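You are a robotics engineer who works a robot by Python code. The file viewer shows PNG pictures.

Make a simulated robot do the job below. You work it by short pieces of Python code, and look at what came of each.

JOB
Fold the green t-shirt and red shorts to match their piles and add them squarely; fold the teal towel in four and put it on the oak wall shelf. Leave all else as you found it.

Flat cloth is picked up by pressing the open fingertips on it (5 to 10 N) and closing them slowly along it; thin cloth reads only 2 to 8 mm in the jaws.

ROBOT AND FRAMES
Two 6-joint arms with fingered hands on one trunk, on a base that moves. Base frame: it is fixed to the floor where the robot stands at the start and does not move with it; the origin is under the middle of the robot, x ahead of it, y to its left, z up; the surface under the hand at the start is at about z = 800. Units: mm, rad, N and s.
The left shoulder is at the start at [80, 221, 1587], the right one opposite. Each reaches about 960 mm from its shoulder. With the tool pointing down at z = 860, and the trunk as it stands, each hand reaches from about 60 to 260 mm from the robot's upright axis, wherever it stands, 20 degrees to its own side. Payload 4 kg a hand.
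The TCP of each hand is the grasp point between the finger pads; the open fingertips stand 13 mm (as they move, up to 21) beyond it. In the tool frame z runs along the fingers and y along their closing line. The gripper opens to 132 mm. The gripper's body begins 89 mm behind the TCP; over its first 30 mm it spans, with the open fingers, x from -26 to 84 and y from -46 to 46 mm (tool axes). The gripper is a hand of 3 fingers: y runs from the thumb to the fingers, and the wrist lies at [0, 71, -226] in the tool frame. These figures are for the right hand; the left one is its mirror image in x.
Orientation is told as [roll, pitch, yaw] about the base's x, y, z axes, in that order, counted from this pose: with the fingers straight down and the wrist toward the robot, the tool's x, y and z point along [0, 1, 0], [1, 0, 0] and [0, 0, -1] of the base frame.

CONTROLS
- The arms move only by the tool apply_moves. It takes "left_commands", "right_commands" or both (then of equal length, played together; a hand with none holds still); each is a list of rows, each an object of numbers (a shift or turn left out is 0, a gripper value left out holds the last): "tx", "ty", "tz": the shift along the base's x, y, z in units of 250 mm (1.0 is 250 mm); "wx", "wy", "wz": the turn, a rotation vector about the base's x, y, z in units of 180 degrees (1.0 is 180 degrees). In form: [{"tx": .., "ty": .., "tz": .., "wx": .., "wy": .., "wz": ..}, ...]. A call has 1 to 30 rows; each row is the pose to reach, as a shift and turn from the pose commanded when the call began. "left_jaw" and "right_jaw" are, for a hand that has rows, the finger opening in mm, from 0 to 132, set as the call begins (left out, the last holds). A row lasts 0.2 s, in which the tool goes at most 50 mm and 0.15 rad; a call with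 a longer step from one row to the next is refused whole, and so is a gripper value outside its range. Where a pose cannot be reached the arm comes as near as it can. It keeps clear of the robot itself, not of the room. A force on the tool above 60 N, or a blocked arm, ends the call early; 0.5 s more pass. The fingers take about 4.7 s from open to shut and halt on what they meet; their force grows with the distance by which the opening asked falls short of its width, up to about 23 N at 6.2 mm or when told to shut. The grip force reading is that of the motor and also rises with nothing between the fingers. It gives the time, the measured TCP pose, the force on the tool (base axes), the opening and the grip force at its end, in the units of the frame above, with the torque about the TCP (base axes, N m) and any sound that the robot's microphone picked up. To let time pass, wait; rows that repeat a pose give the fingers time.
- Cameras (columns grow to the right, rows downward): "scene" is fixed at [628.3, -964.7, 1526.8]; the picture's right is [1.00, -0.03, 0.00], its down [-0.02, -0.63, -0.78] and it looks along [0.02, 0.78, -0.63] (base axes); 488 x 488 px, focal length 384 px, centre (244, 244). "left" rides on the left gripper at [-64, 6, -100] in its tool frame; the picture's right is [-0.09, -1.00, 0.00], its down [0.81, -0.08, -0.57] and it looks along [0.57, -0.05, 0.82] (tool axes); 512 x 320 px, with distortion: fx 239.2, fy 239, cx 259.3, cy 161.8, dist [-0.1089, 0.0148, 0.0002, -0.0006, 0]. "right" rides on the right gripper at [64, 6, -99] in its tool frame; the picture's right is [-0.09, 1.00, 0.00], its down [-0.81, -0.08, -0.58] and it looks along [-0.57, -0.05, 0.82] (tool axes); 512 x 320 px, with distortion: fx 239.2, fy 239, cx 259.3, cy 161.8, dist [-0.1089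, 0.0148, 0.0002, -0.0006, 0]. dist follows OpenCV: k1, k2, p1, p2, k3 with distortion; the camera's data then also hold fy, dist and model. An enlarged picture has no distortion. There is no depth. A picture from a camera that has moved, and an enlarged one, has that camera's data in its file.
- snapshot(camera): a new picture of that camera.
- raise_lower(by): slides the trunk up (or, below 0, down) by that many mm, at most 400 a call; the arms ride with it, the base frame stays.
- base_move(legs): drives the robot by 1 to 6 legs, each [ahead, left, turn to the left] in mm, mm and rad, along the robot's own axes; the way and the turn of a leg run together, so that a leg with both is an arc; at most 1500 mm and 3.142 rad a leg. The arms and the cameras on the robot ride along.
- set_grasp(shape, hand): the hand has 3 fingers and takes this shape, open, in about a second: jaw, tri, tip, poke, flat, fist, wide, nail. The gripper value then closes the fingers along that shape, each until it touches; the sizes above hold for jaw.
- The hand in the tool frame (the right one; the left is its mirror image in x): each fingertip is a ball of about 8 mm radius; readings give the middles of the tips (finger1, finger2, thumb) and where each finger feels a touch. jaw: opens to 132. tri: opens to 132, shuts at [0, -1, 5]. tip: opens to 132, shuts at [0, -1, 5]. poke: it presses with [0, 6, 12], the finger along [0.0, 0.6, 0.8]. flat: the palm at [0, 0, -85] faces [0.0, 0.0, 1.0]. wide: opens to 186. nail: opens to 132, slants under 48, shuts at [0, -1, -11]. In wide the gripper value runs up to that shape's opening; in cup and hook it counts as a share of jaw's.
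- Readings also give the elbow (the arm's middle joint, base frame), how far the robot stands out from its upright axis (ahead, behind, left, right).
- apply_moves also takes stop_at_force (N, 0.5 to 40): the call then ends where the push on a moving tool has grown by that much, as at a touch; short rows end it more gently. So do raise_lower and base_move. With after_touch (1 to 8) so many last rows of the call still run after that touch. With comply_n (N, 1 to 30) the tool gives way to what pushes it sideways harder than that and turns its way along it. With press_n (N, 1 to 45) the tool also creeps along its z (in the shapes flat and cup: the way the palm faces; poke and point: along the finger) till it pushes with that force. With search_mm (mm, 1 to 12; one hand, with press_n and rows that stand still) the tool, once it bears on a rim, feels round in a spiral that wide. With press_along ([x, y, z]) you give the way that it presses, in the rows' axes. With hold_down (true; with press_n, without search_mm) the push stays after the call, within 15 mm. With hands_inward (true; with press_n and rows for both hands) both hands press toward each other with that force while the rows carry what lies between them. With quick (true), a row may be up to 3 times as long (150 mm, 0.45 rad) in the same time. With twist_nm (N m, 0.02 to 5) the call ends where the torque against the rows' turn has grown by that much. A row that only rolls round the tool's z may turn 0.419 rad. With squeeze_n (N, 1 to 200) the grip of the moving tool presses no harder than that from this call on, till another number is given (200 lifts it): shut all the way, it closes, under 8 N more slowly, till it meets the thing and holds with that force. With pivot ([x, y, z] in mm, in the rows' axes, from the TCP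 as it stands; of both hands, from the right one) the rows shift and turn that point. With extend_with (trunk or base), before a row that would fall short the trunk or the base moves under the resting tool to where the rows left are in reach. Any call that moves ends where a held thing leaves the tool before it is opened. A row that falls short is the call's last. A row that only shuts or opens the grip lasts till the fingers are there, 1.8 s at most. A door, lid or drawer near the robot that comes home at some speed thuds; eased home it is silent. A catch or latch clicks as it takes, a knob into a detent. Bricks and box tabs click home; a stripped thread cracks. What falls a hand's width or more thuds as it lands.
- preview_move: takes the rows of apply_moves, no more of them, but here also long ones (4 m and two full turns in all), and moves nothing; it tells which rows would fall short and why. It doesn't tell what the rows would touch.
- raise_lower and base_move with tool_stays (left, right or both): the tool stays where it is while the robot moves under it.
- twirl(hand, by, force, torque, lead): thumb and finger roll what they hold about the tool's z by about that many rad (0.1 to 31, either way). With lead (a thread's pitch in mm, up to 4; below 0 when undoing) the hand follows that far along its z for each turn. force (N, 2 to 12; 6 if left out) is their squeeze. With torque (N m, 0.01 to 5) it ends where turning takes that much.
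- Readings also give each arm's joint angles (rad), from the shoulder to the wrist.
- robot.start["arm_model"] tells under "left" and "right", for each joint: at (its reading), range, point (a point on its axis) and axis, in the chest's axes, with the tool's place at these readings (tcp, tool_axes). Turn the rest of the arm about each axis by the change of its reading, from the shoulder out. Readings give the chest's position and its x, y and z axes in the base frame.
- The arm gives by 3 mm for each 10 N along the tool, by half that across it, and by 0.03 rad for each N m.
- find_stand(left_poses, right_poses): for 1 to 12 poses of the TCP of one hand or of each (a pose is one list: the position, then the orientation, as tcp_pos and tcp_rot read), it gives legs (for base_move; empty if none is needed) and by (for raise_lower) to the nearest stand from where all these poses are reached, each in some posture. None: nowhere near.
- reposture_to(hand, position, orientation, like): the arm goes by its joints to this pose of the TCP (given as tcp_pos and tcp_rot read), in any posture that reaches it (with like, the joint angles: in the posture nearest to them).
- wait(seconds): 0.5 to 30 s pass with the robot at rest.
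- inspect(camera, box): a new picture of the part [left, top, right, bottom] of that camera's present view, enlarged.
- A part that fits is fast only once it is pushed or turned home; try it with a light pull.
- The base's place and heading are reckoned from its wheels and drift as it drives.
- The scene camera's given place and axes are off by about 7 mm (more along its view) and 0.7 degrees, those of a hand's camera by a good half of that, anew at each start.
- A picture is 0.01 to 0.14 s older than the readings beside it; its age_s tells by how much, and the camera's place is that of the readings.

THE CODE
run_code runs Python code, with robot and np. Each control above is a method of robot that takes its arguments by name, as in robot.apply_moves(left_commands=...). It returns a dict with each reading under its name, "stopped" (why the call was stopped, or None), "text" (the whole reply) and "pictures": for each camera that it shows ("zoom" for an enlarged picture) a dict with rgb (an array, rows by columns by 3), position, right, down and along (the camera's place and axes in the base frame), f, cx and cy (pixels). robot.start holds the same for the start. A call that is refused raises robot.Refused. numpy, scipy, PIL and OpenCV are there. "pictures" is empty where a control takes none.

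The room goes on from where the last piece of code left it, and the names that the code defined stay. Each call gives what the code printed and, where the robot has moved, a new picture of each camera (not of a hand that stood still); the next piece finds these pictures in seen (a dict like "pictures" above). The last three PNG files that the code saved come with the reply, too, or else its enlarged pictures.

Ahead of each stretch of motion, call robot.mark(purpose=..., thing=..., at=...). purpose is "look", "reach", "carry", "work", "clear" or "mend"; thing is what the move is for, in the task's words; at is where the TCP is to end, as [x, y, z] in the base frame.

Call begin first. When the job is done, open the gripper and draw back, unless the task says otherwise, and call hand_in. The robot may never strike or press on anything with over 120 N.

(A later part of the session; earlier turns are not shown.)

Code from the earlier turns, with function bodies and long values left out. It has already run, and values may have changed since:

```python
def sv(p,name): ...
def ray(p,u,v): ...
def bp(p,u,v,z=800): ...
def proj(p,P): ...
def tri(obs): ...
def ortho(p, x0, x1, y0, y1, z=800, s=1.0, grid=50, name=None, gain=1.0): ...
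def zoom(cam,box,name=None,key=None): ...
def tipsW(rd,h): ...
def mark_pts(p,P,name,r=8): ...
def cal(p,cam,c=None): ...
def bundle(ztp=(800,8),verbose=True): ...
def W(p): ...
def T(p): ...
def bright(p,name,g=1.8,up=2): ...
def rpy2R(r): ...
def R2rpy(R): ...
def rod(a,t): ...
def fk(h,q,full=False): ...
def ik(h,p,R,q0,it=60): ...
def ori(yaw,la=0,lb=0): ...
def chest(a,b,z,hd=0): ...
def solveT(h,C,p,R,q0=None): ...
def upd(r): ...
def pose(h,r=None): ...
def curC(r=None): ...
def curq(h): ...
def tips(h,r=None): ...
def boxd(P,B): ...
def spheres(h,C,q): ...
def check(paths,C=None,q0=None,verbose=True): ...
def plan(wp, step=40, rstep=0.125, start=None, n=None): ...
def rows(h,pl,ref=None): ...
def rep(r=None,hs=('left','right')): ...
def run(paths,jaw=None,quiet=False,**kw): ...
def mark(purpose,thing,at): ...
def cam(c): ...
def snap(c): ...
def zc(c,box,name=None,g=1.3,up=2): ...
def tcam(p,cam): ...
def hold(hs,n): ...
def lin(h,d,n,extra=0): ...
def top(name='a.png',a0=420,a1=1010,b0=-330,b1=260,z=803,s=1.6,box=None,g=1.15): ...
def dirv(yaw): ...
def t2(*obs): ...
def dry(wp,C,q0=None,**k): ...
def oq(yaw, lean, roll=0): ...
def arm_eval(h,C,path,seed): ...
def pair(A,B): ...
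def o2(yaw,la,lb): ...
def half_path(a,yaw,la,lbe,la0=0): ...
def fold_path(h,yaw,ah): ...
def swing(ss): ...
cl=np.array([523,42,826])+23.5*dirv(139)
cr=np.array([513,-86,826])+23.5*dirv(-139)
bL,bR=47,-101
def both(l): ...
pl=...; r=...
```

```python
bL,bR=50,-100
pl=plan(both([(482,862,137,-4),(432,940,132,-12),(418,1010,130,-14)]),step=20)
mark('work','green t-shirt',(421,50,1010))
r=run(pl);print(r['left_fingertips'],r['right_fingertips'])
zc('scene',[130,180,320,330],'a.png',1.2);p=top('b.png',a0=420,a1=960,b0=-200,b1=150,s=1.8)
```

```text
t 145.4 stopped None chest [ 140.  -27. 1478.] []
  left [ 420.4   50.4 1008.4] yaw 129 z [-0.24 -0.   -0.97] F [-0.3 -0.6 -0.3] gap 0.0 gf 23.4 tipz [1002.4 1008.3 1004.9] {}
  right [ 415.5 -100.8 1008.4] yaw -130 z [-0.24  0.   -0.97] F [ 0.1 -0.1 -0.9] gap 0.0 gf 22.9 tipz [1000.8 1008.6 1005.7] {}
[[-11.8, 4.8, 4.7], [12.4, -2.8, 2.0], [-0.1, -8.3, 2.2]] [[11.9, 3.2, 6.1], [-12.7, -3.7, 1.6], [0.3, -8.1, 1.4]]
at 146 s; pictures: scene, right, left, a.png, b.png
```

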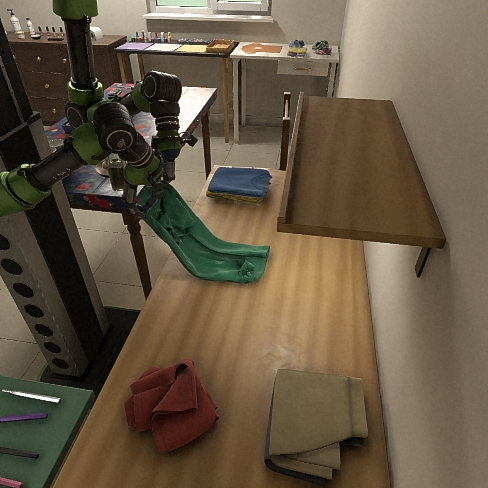

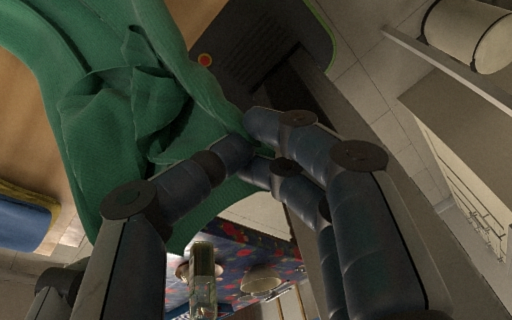

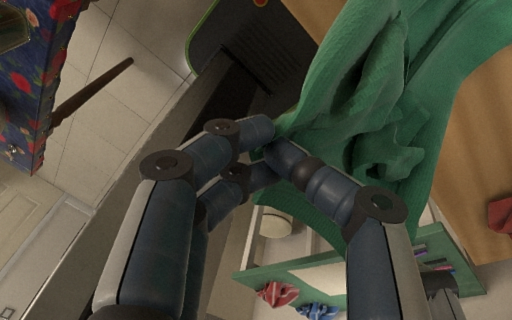

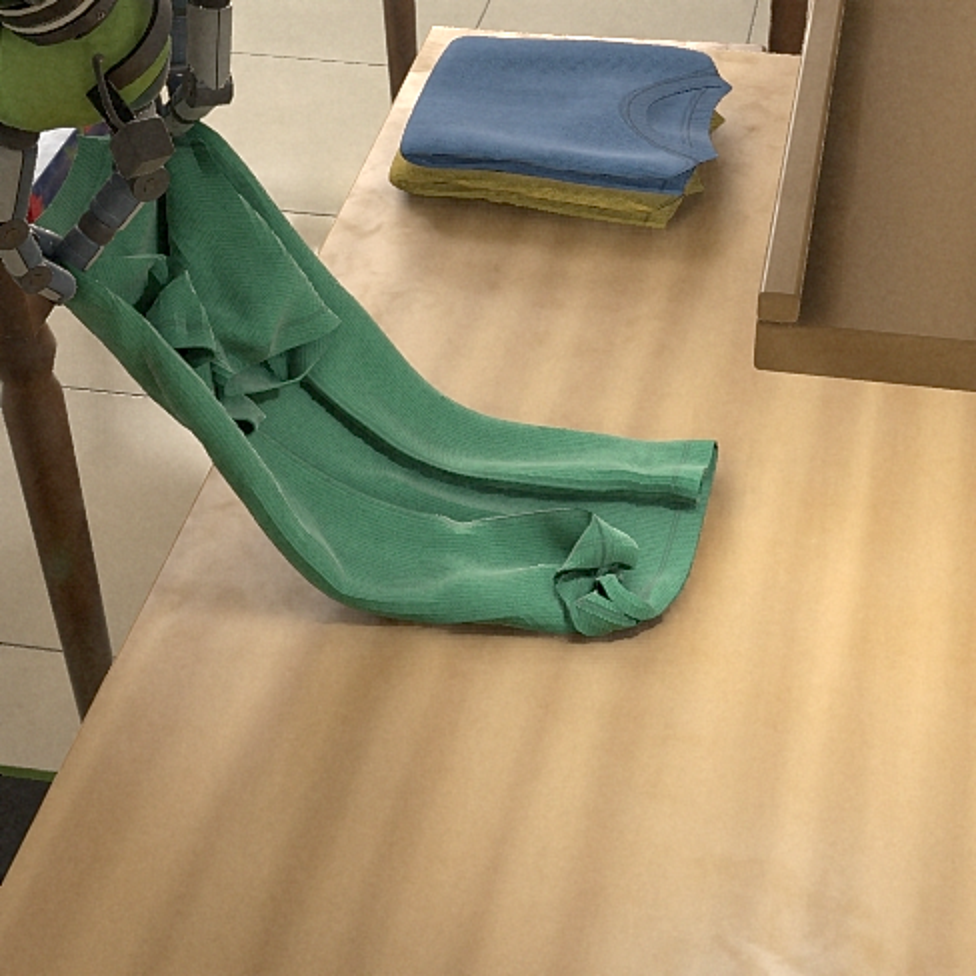

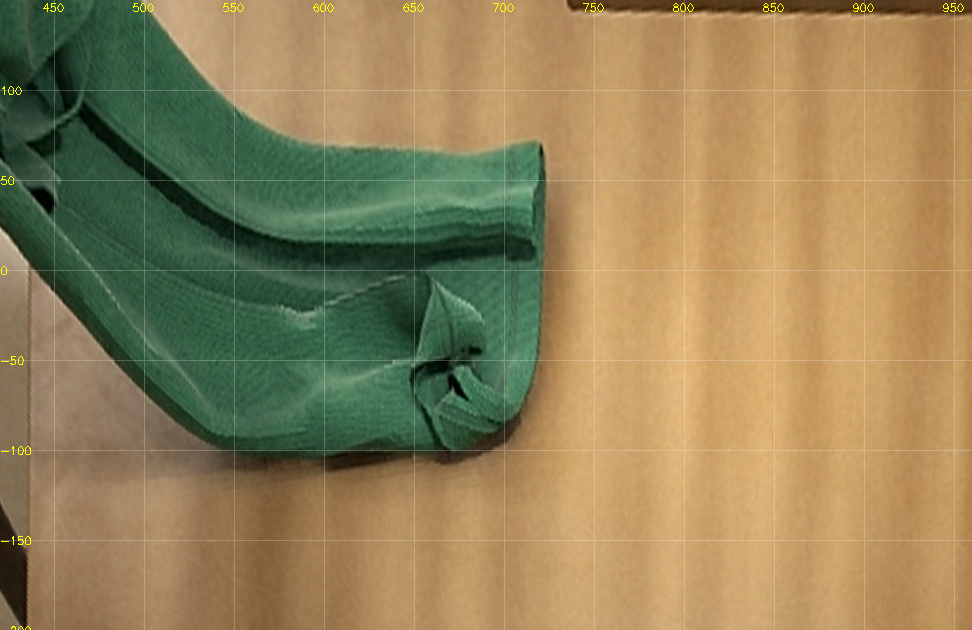

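```python
bL,bR=53,-97
C=curC();C2=(C[0]-np.array([0,0,38]),C[1])
st={h:(pose(h)[0]-np.array([0,0,38]),pose(h)[1]) for h in ['left','right']}
arc=[(500,990,134,-12),(600,958,138,-18),(672,900,140,-26),(700,858,140,-34)]
pl=plan(both(arc),start=st,step=22);check(pl,C2)
mark('work','green t-shirt',(703,53,858))
r=upd(robot.raise_lower(by=-38));rep(r)
pl=plan(both(arc),step=22)
r=robot.preview_move(left_commands=rows('left',pl['left']),right_commands=rows('right',pl['right']));print(r['text'][:330])
```

```text
left bad [] shelf -16.0 @ 13 table 97.0 elbow 0.86 2.38 j5 0.43 j6 1.42 1.72 j7 2.84
right bad [] shelf -13.0 @ 13 table 97.0 elbow 0.9 2.39 j5 0.43 j6 1.43 1.71 j7 2.86
  between arms 50 @ 6
t 146.6 stopped None chest [ 140.  -27. 1442.] []
  left [421.   50.2 970.7] yaw 129 z [-0.24  0.   -0.97] F [ 0.3 -0.7  0.1] gap 0.0 gf 22.9 tipz [964.7 970.6 967.2] {}
  right [ 416.1 -100.8  970.9] yaw -130 z [-0.24  0.   -0.97] F [-0.4  0.1 -0.2] gap 0.0 gf 23.8 tipz [963.3 971.1 968.2] {}
every row is in reach
left fingertips at the last pose, as now bent (base frame): [[703.0, -65.0, 851.0], [693.0, -87.0, 859.0], [703.0, -83.0, 852.0]]
right fingertips at the last pose, as now bent (base frame): [[667.0, -234.0, 849.0], [665.0, -211.0, 858.0], [673.0, -219.0, 852.0]]
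at 147 s; pictures: scene, right, left
```

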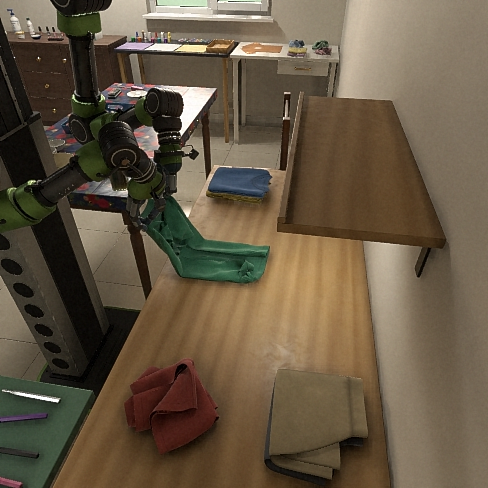

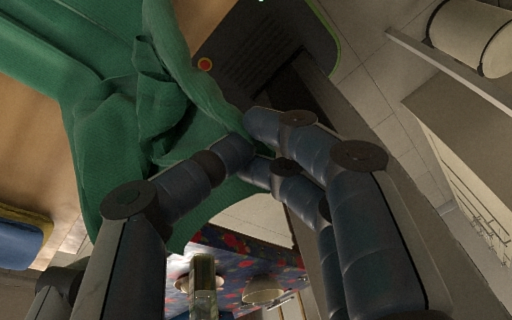

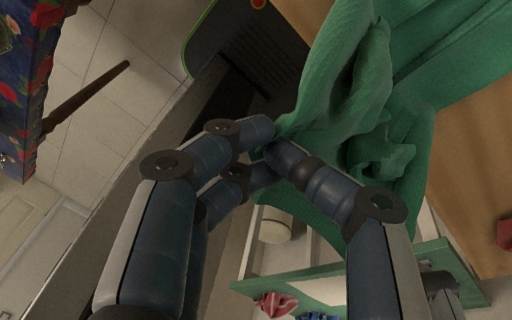

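```python
arc=[(500,988,134,-12),(598,950,138,-15),(664,893,140,-18)]
pl=plan(both(arc),step=20);check(pl)
r=run(pl)
zc('scene',[160,190,320,320],'a.png',1.2)
```

```text
left bad [] shelf 16.0 @ 15 table 150.0 elbow 1.5 2.38 j5 0.38 j6 1.45 1.69 j7 2.84
right bad [] shelf 21.0 @ 15 table 150.0 elbow 1.53 2.39 j5 0.37 j6 1.45 1.68 j7 2.86
  between arms 50 @ 7
t 150.7 stopped None chest [ 143.  -27. 1442.] []
  left [666.7  53.2 892.5] yaw 138 z [-0.31  0.   -0.95] F [-0.5 -0.9  0. ] gap 0.0 gf 23.2 tipz [886.8 892.4 888.4] {}
  right [661.9 -96.7 891.4] yaw -138 z [-0.31  0.   -0.95] F [-0.6 -0.   0.3] gap 0.0 gf 23.0 tipz [883.9 891.6 888.1] {}
at 151 s; pictures: scene, right, left, a.png
```

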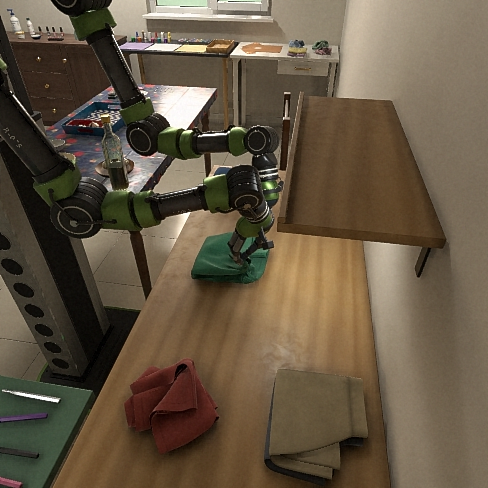

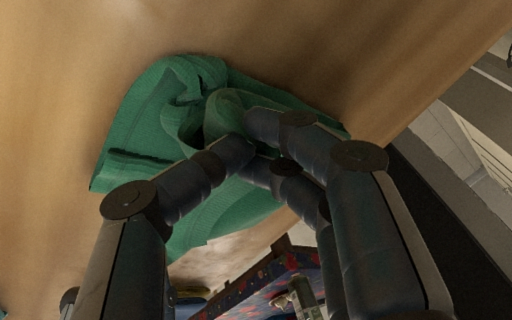

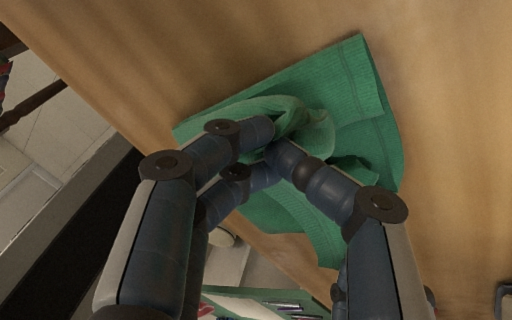

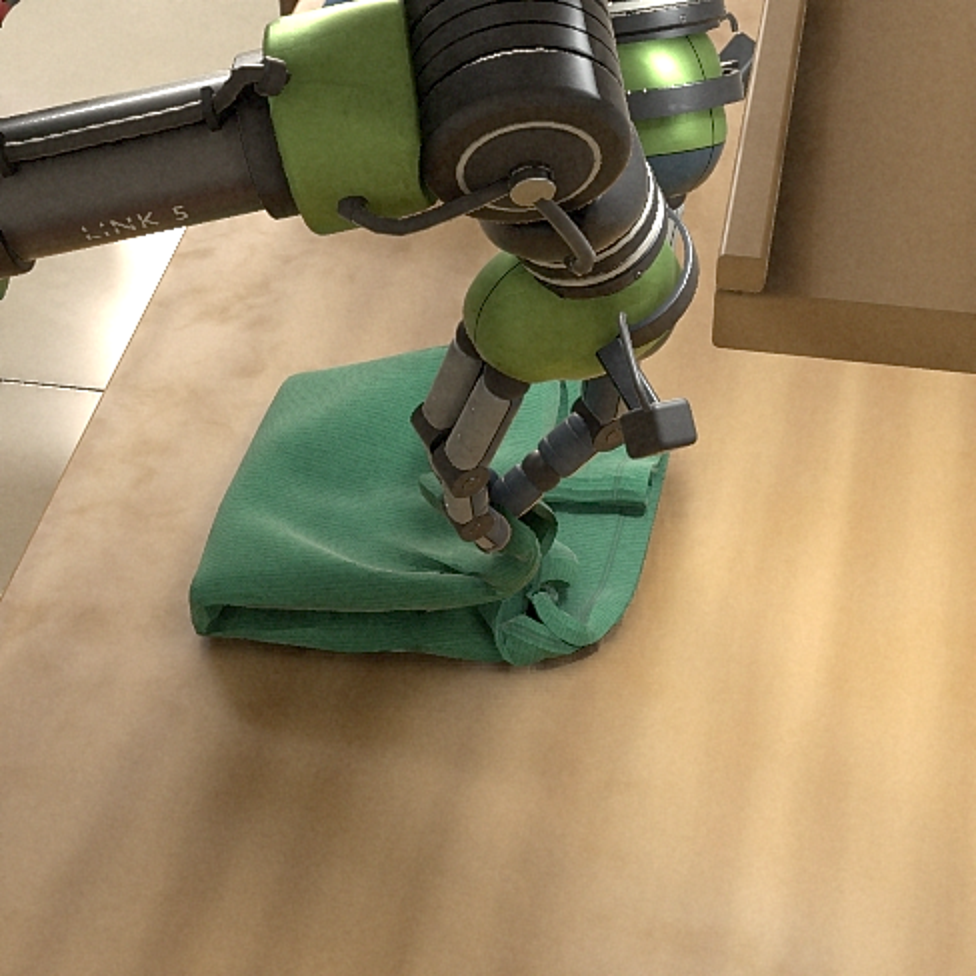

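```python
p=top('c.png',a0=460,a1=780,b0=-160,b1=120,z=812,s=2.6)
pl=plan(both([(668,872,140,-30),(678,856,140,-48)]),step=12,rstep=0.08);check(pl)
r=robot.preview_move(left_commands=rows('left',pl['left']),right_commands=rows('right',pl['right']));print(r['text'][:230])
if 'fall short' not in r['text']:
    r=run(pl)
    zc('scene',[180,210,290,300],'a.png',1.2);p=top('b.png',a0=460,a1=780,b0=-160,b1=120,z=812,s=2.6)
```

```text
left bad [] shelf 5.0 @ 2 table 71.0 elbow 0.28 1.45 j5 0.47 j6 1.35 1.51 j7 2.74
right bad [] shelf 7.0 @ 2 table 71.0 elbow 0.47 1.48 j5 0.47 j6 1.43 1.52 j7 2.76
  between arms 50 @ 6
every row is in reach
left fingertips at the last pose, as now bent (base frame): [[680.0, -61.0, 850.0], [672.0, -83.0, 859.0], [681.0, -79.0, 850.0]]
right fingertips at the last pose, as now bent (base frame): [[644.0, -230.0, 
t 158.2 stopped None chest [ 144.  -27. 1442.] []
  left [682.7  52.7 854.1] yaw 129 z [-0.74  0.   -0.67] F [ 1.1 -2.5  0.9] gap 0.0 gf 23.4 tipz [848.1 857.1 847.9] {}
  right [676.2 -97.  856. ] yaw -129 z [-0.74 -0.01 -0.67] F [-0.2 -0.5  0.8] gap 0.0 gf 23.2 tipz [849.  858.8 850.3] {}
at 158 s; pictures: scene, right, left, c.png, a.png, b.png
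```

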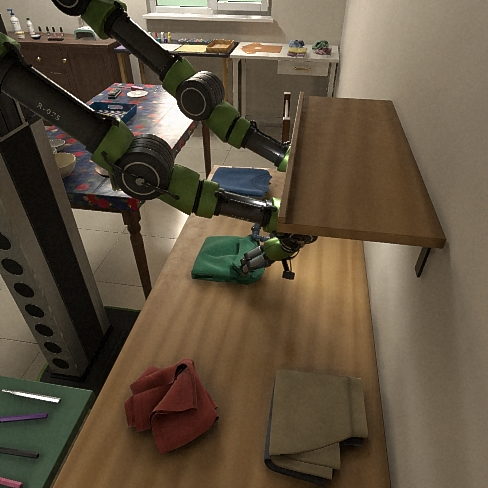

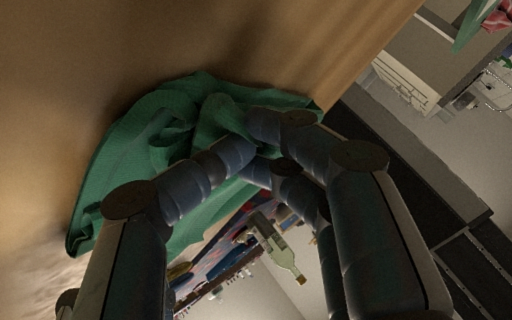

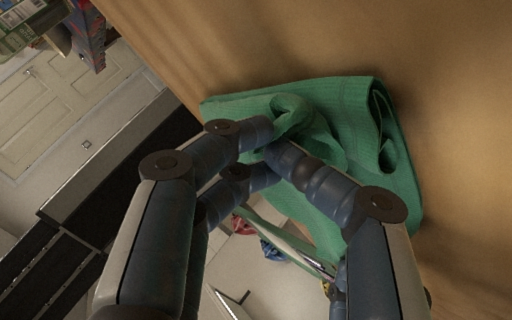

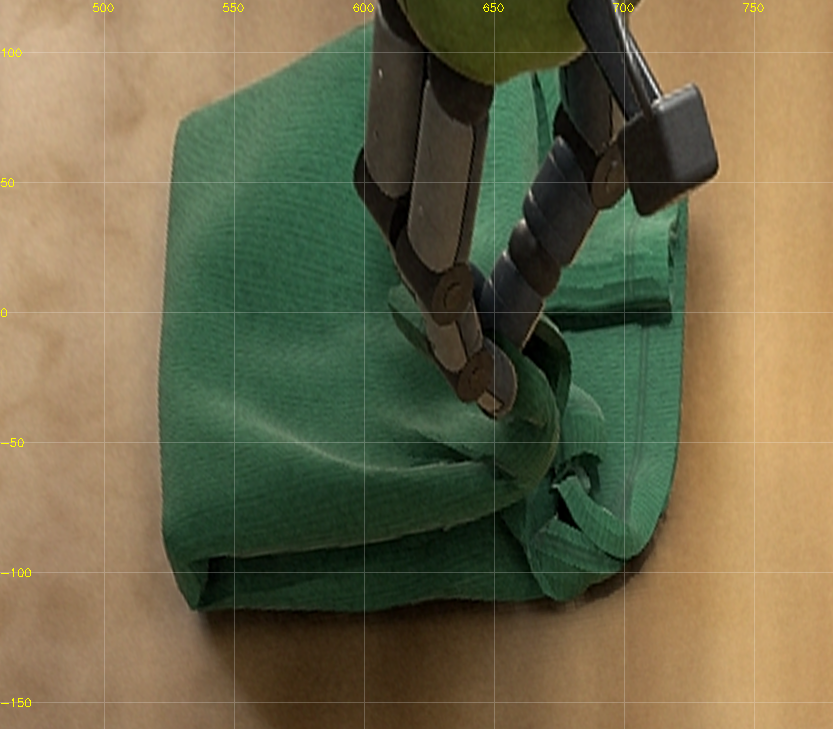

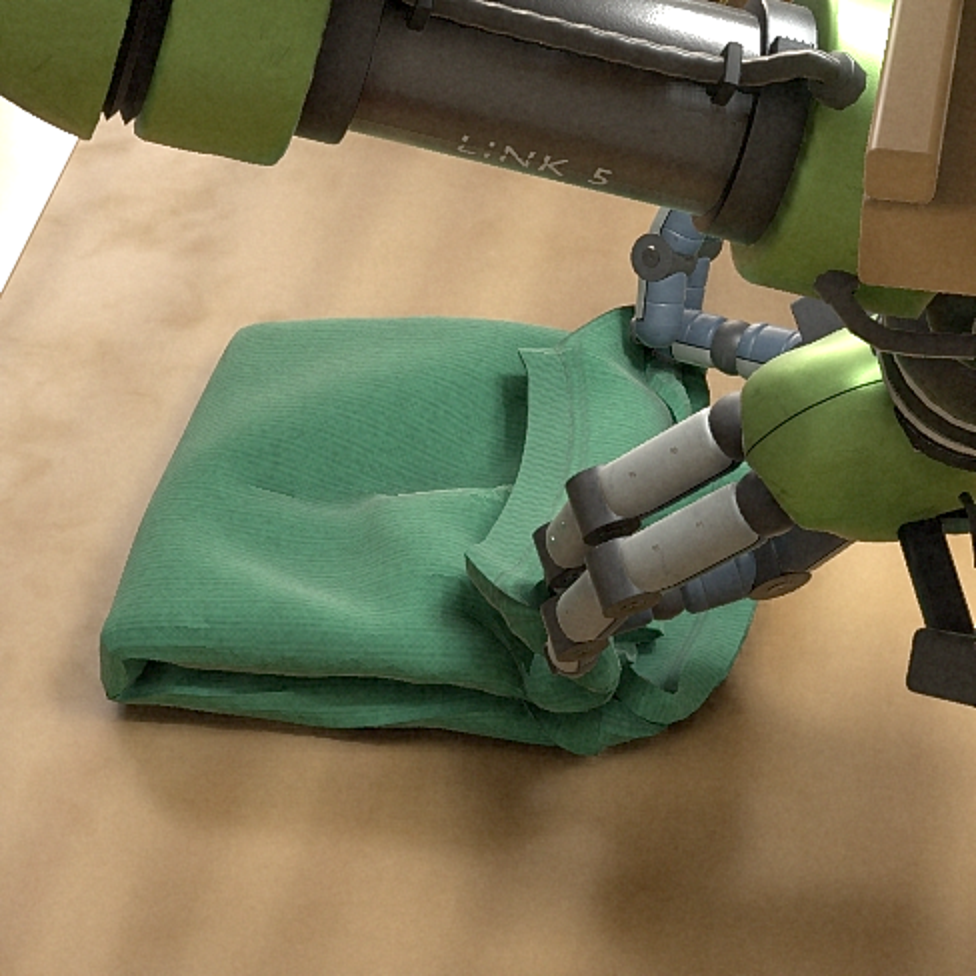

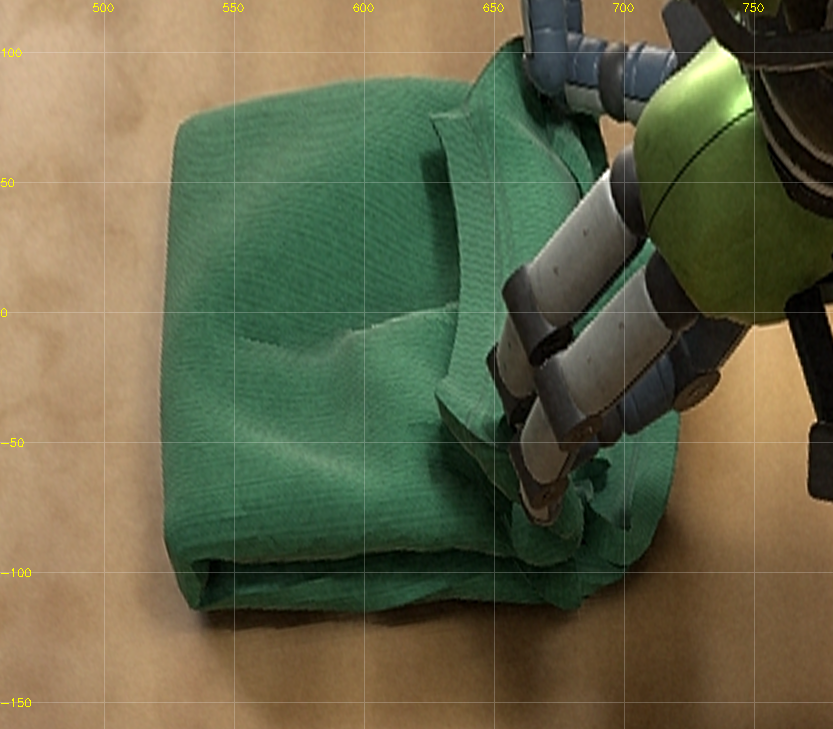

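```python
mark('clear','green t-shirt',(640,120,930))
r=run({'left':lin('left',(3,0,1),4),'right':lin('right',(3,0,1),4)},jaw={'left':18,'right':18},quiet=True)
def both2(l): return {'left':[((a+3,bL+db,z),ori(y,la)) for a,db,z,y,la in l],'right':[((a-2,bR-db,z),ori(-y,la)) for a,db,z,y,la in l]}
pl=plan(both2([(702,6,864,140,-36),(722,16,874,138,-12),(700,35,905,130,10),(640,60,930,120,18)]),step=25);check(pl)
r=run(pl,jaw={'left':14,'right':30})
zs=zc('scene',[180,210,290,300],'a.png',1.2);p=top('b.png',a0=460,a1=780,b0=-160,b1=120,z=825,s=2.6)
```

```text
left bad [] shelf -3.0 @ 4 table 81.0 elbow 0.52 2.02 j5 0.59 j6 1.16 1.45 j7 2.69
right bad [] shelf -1.0 @ 4 table 82.0 elbow 0.64 2.04 j5 0.58 j6 1.15 1.46 j7 2.71
  between arms 53 @ 0
t 163.4 stopped None chest [ 141.  -27. 1441.] []
  left [641.4 113.5 931.5] yaw 119 z [ 0.31 -0.01 -0.95] F [0.4 0.9 0.2] gap 13.6 gf 0.1 tipz [926.4 920.4 930.2] {}
  right [ 637.9 -157.   930.7] yaw -119 z [ 0.31  0.   -0.95] F [ 0.5 -0.   0. ] gap 28.6 gf 0.0 tipz [926.  919.  930.2] {}
at 163 s; pictures: scene, right, left, a.png, b.png
```

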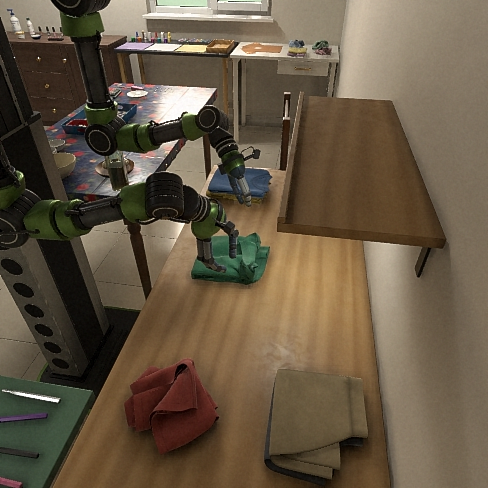

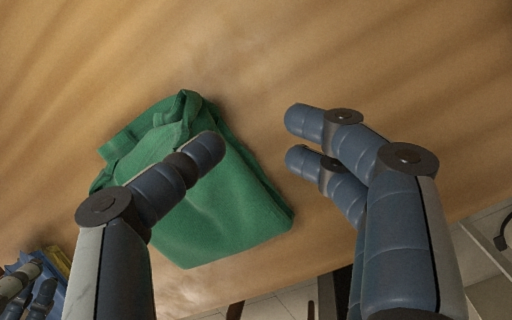

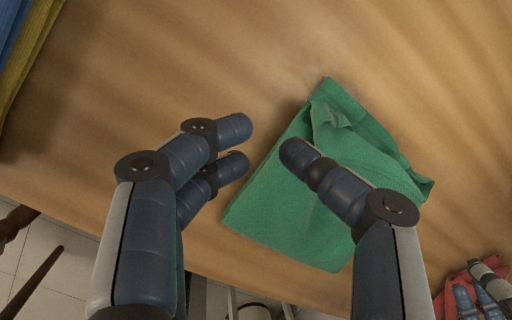

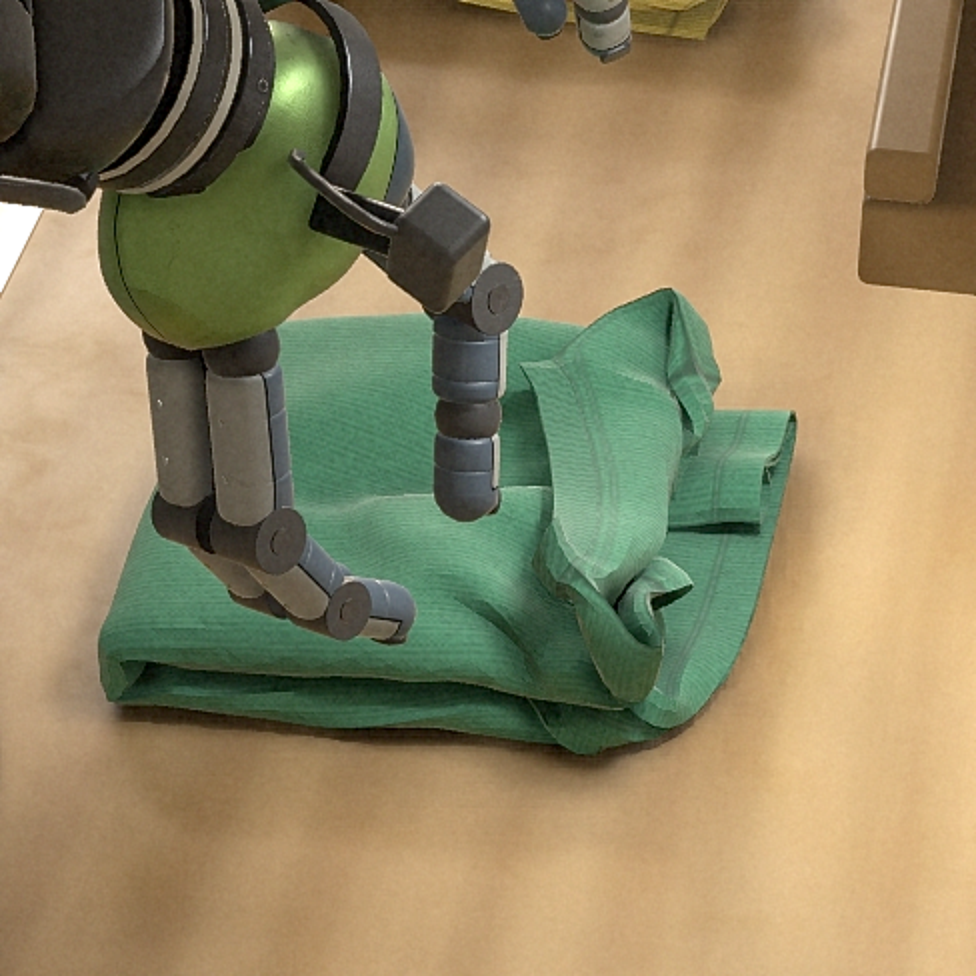

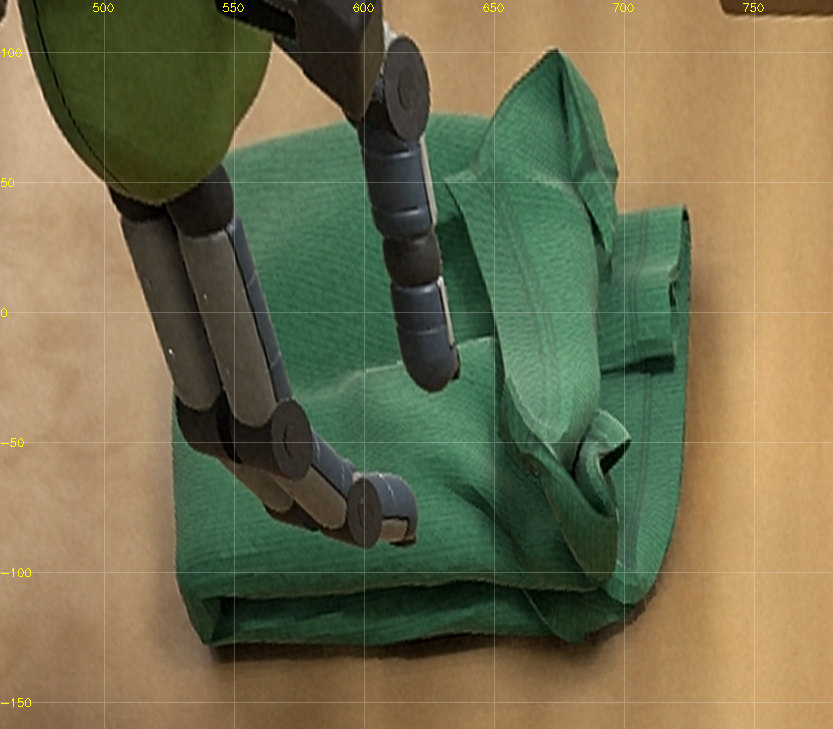

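```python
zl=zc('left',[280,65,450,225],'b.png',1.5);zr=zc('right',[80,80,240,215],'c.png',1.6)
```

```text
at 163 s; pictures: b.png, c.png
```

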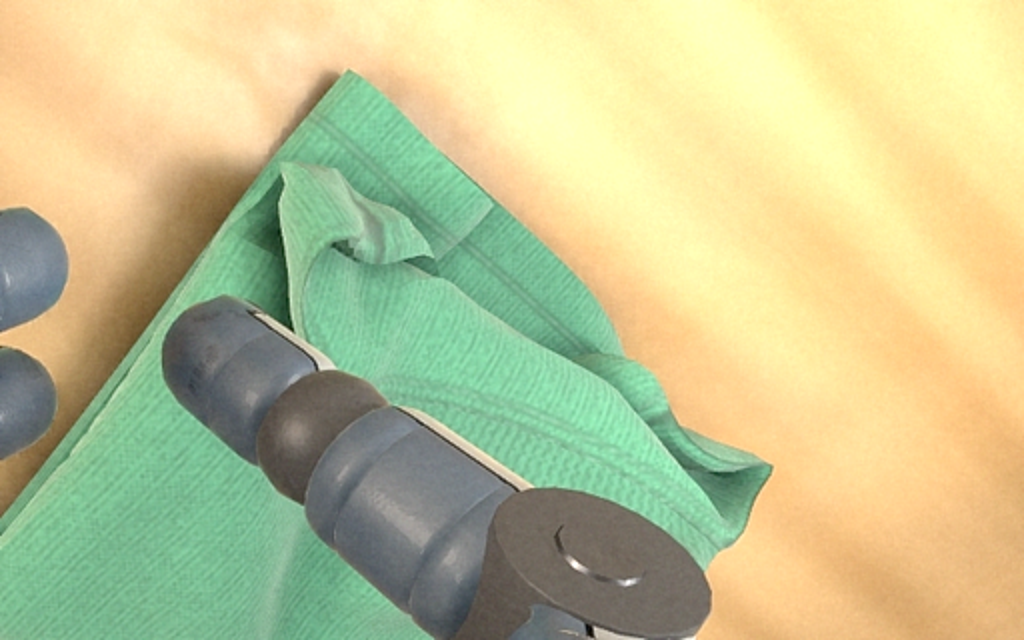

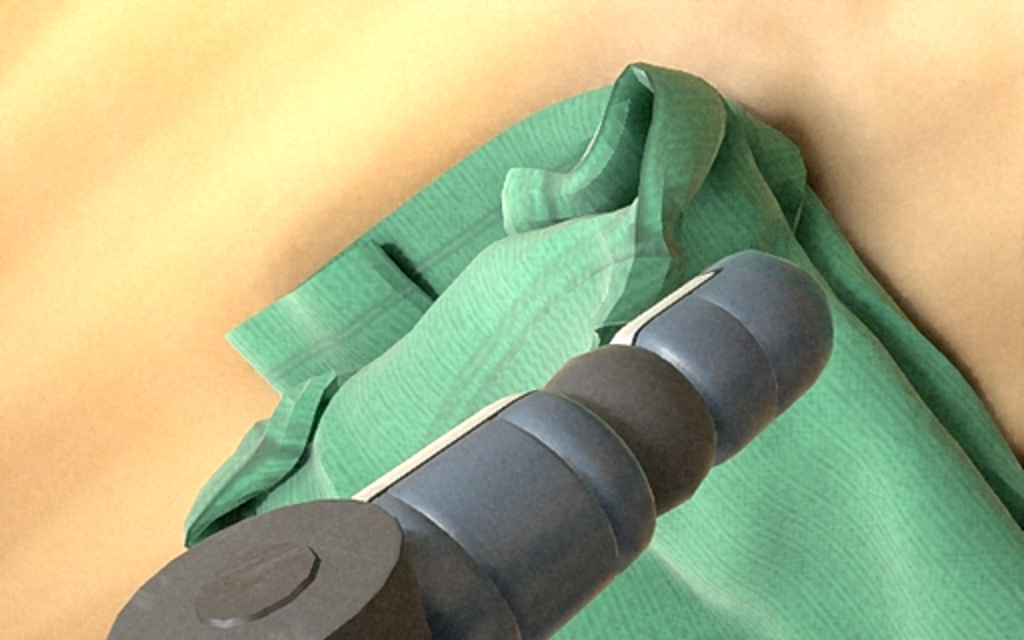

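```python
print('L corner',t2((zs,670,290),(zl,283,163),(zr,187,545)))
print('R corner',t2((zs,655,650),(zl,772,466),(zr,635,64)))
print('hem corner',t2((zs,795,411),(zl,349,69),(zr,226,337)))
print('R neck',t2((zs,535,563),(zr,597,332)),t2((zs,600,595),(zr,636,205)))
print('L neck',[bp(zs,521/2,365/2,z).round(0) for z in (835,845,855)])
print('U turn',t2((zs,670,490),(zl,520,330)),t2((zs,670,490),(zr,420,322)))
Ls=cam('left');Rs=cam('right');Ss=cam('scene')
print('fold corners',tri([(Ls,222,222),(Rs,186,268),(zs,120,165)]),tri([(Ls,338,272),(Rs,294,218),(zs,52,320)]))
```

```text
L corner (array([682.7,  74.8, 846.8]), [5.4, 5.9, 1.9])
R corner (array([ 701.1, -105.5,  850.7]), [2.5, 0.6, 2.0])
hem corner (array([723. ,  60.5, 810.8]), [1.5, 0.2, 1.5])
R neck (array([661.7, -62.5, 844.5]), [6.7, 6.7]) (array([681. , -89.6, 854.5]), [1.1, 1.1])
L neck [array([634.,  38., 835.]), array([636.,  25., 845.]), array([638.,  13., 855.])]
U turn (array([691.5, -16.8, 834.8]), [0.7, 0.7]) (array([691.5, -14.8, 834.7]), [1.5, 1.5])
fold corners (array([528.9,  68.2, 813. ]), [0.9, 1.7, 1.0]) (array([ 534.7, -109.2,  825.6]), [1.1, 5.0, 5.3])
at 163 s; pictures: none, as the robot has not moved
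```

```python
RLp=ori(115,22,-32)
pl=plan({'left':[((585,60,890),ori(116,20,-18)),((560,-2,850),RLp),((560,-4,826),RLp)],
         'right':[((620,-70,900),ori(-100,16)),((614,-22,872),ori(-92,14)),((616,-20,845),ori(-92,14))]},step=18,rstep=0.1);q=check(pl)
r=robot.preview_move(left_commands=rows('left',pl['left']),right_commands=rows('right',pl['right']));print(r['text'])
if 'fall short' not in r['text']:
    mark('work','green t-shirt',(616,-20,845))
    r=run(pl,jaw={'left':8,'right':96})
    r=run(hold(['left'],6),press_n=4,press_along=[0,0,-1])
    zs=zc('scene',[180,210,290,300],'a.png',1.2)
```

```text
left bad [] shelf 138.0 @ 0 table 63.0 elbow 1.65 2.03 j5 1.49 j6 0.92 1.2 j7 2.02
right bad [] shelf 135.0 @ 0 table 104.0 elbow 1.7 2.03 j5 0.58 j6 1.18 1.26 j7 2.05
  between arms 9 @ 12
every row is in reach
left fingertips at the last pose, as now bent (base frame): [[560.0, -96.0, 814.0], [536.0, -102.0, 810.0], [553.0, -122.0, 833.0]]
right fingertips at the last pose, as now bent (base frame): [[609.0, -158.0, 843.0], [586.0, -153.0, 837.0], [608.0, -110.0, 841.0]]
t 167.1 stopped None chest [ 140.  -27. 1441.] []
  left [558.8  -3.9 826.9] yaw 112 z [ 0.36 -0.51 -0.78] F [ 1.5 -0.6  4.3] gap 8.0 gf 0.0 tipz [817.6 815.5 831.8] {}
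  right [615.  -20.2 845.1] yaw -92 z [ 0.24  0.   -0.97] F [0.6 0.1 0.1] gap 97.2 gf 0.1 tipz [842.7 836.2 840.8] {}
t 168.5 stopped None chest [ 140.  -27. 1441.] []
  left [559.   -4.  827.1] yaw 112 z [ 0.36 -0.51 -0.78] F [ 1.2 -1.   4.7] gap 8.4 gf 0.2 tipz [817.8 814.2 832. ] {}
at 169 s; pictures: scene, right, left, a.png
```

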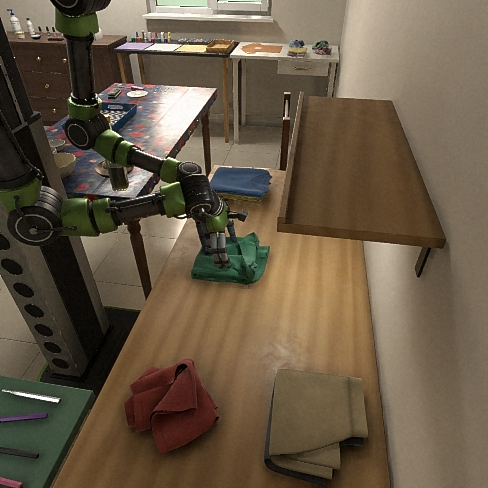

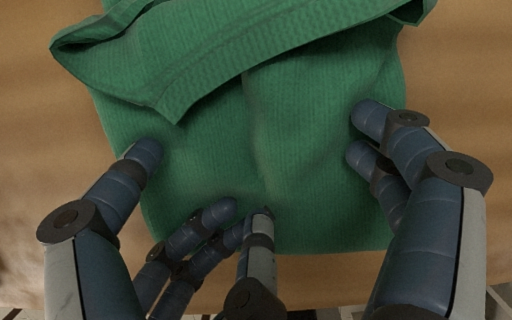

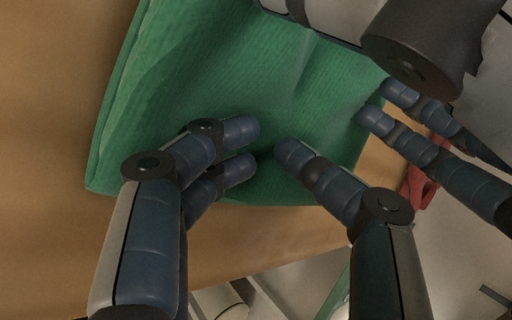

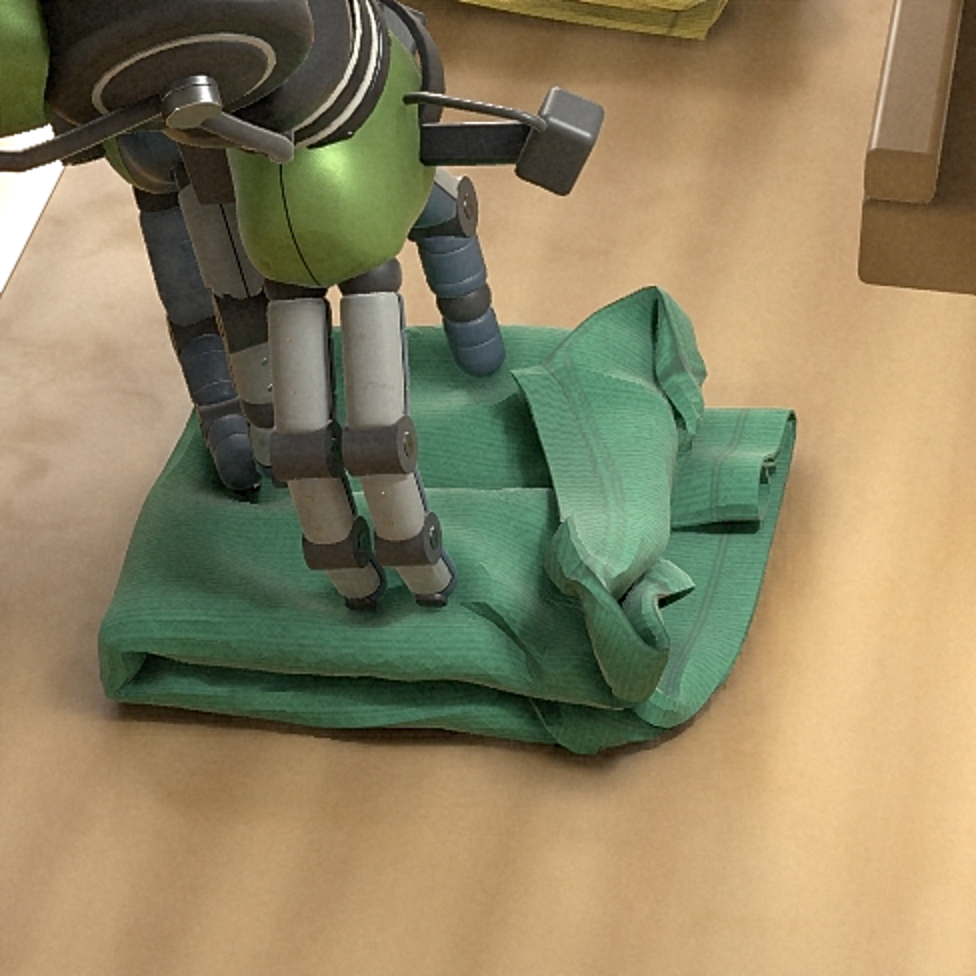

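```python
Rb=ori(-92,14)
pl=plan({'right':[((650,-20,841),Rb),((685,-20,848),Rb),((715,-20,846),ori(-92,10))]},step=9);check(pl)
mark('work','green t-shirt',(715,-20,846))
r=run(pl)
zs=zc('scene',[180,210,290,300],'a.png',1.2)
```

```text
right bad [] shelf 62.0 @ 12 table 100.0 elbow 1.34 1.68 j5 0.63 j6 1.18 1.24 j7 1.85
  between arms 14 @ 0
t 171.5 stopped None chest [ 141.  -27. 1441.] []
  right [715.1 -19.8 845.8] yaw -92 z [ 0.18 -0.   -0.98] F [ 0.2 -0.4  0. ] gap 97.2 gf 0.1 tipz [842.9 837.9 841.1] {}
at 172 s; pictures: scene, right, a.png
```

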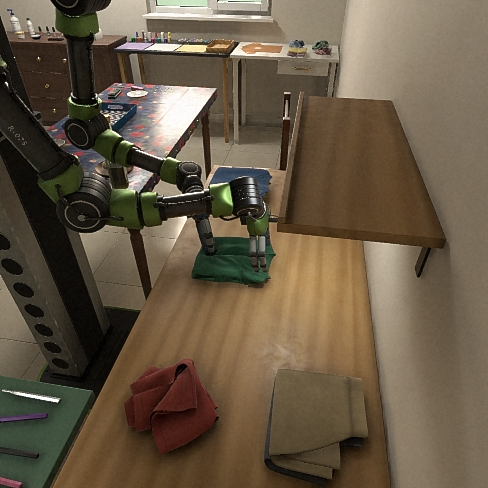

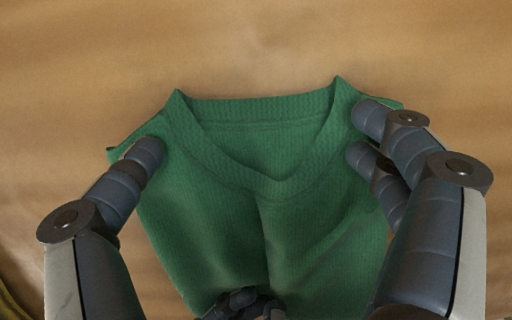

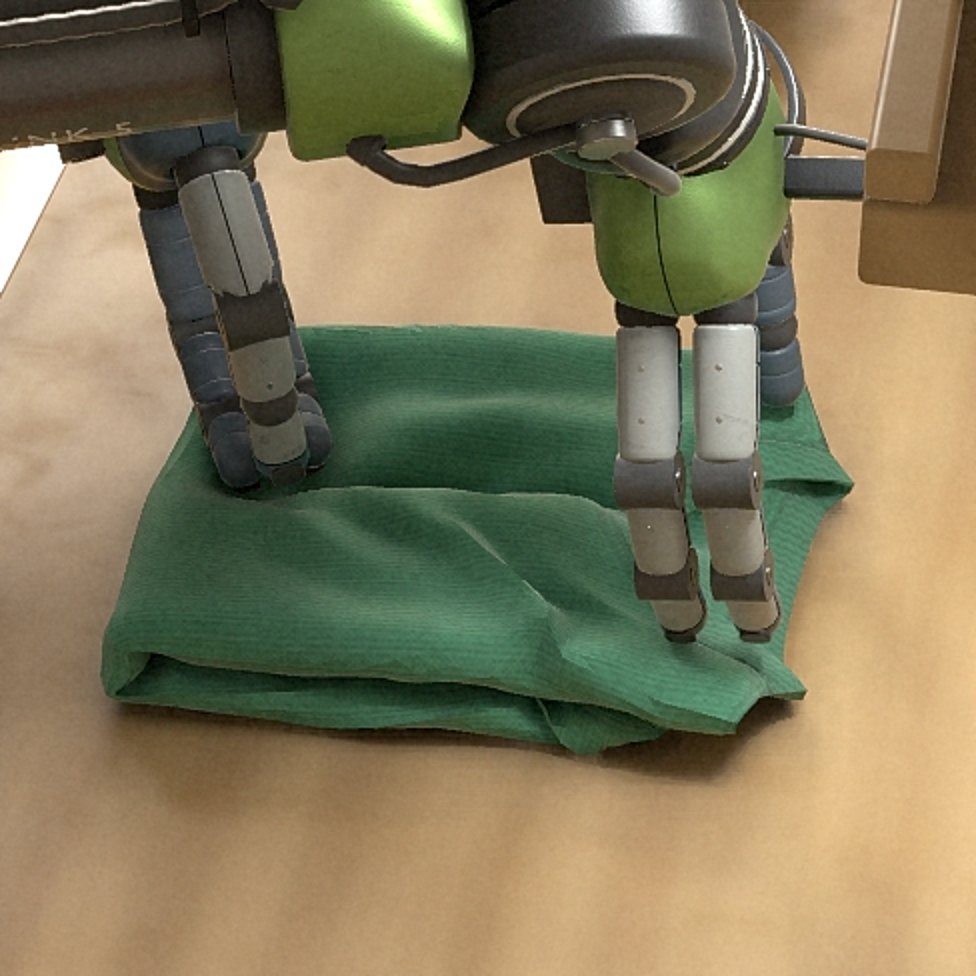

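```python
r=run(plan({'right':[((708,-20,826),ori(-92,3))]},step=8),quiet=True)
r=run(hold(['right'],5),press_n=7,press_along=[0,0,-1])
r=run(plan({'right':[((700,-21,850),ori(-92,3)),((668,-23,850),ori(-92,3)),((662,-23,828),ori(-92,2))]},step=14),quiet=True)
r=run(hold(['right'],5),press_n=7,press_along=[0,0,-1])
mark('clear','green t-shirt',(560,100,900))
pl=plan({'left':[((556,2,858),RLp),((548,110,905),ori(100,16,-10))],'right':[((660,-24,866),ori(-92,5)),((555,-150,905),ori(-95,16,8))]},step=28);check(pl)
r=run(pl,jaw={'left':34,'right':34})
zs=zc('scene',[180,210,290,300],'a.png',1.2);p=top('b.png',a0=460,a1=780,b0=-160,b1=120,z=818,s=2.6)
```

```text
t 175.1 stopped None chest [ 140.  -27. 1441.] []
  right [707.9 -19.6 821. ] yaw -92 z [ 0.05 -0.01 -1.  ] F [0.6 0.2 5.7] gap 94.8 gf 0.0 tipz [817.  815.1 816.8] {}
t 178.6 stopped None chest [ 140.  -27. 1441.] []
  right [662.2 -23.  823.8] yaw -92 z [ 0.04  0.   -1.  ] F [ 0.1 -0.1  5.5] gap 98.0 gf 0.1 tipz [818.1 818.6 818.4] {}
left bad [] shelf 207.0 @ 8 table 78.0 elbow 1.71 2.09 j5 1.45 j6 0.93 1.45 j7 1.65
right bad [] shelf 74.0 @ 1 table 104.0 elbow 1.44 2.08 j5 0.84 j6 1.35 1.47 j7 1.9
  between arms 59 @ 2
t 180.0 stopped stopped in row 4 (right hand): the held thing left the tool; the commanded pose is now the measured one chest [ 140.  -27. 1441.] []
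  left [554.2  17.6 876.6] yaw 108 z [ 0.33 -0.44 -0.84] F [ 0.3 -0.9  0.4] gap 35.0 gf 0.0 tipz [861.2 856.7 887.8] {}
  right [647.9 -37.2 881.5] yaw -92 z [ 0.14  0.04 -0.99] F [0.6 0.2 0. ] gap 33.2 gf 0.0 tipz [876.7 873.8 878.2] {}
at 180 s; pictures: scene, right, left, a.png, b.png
```

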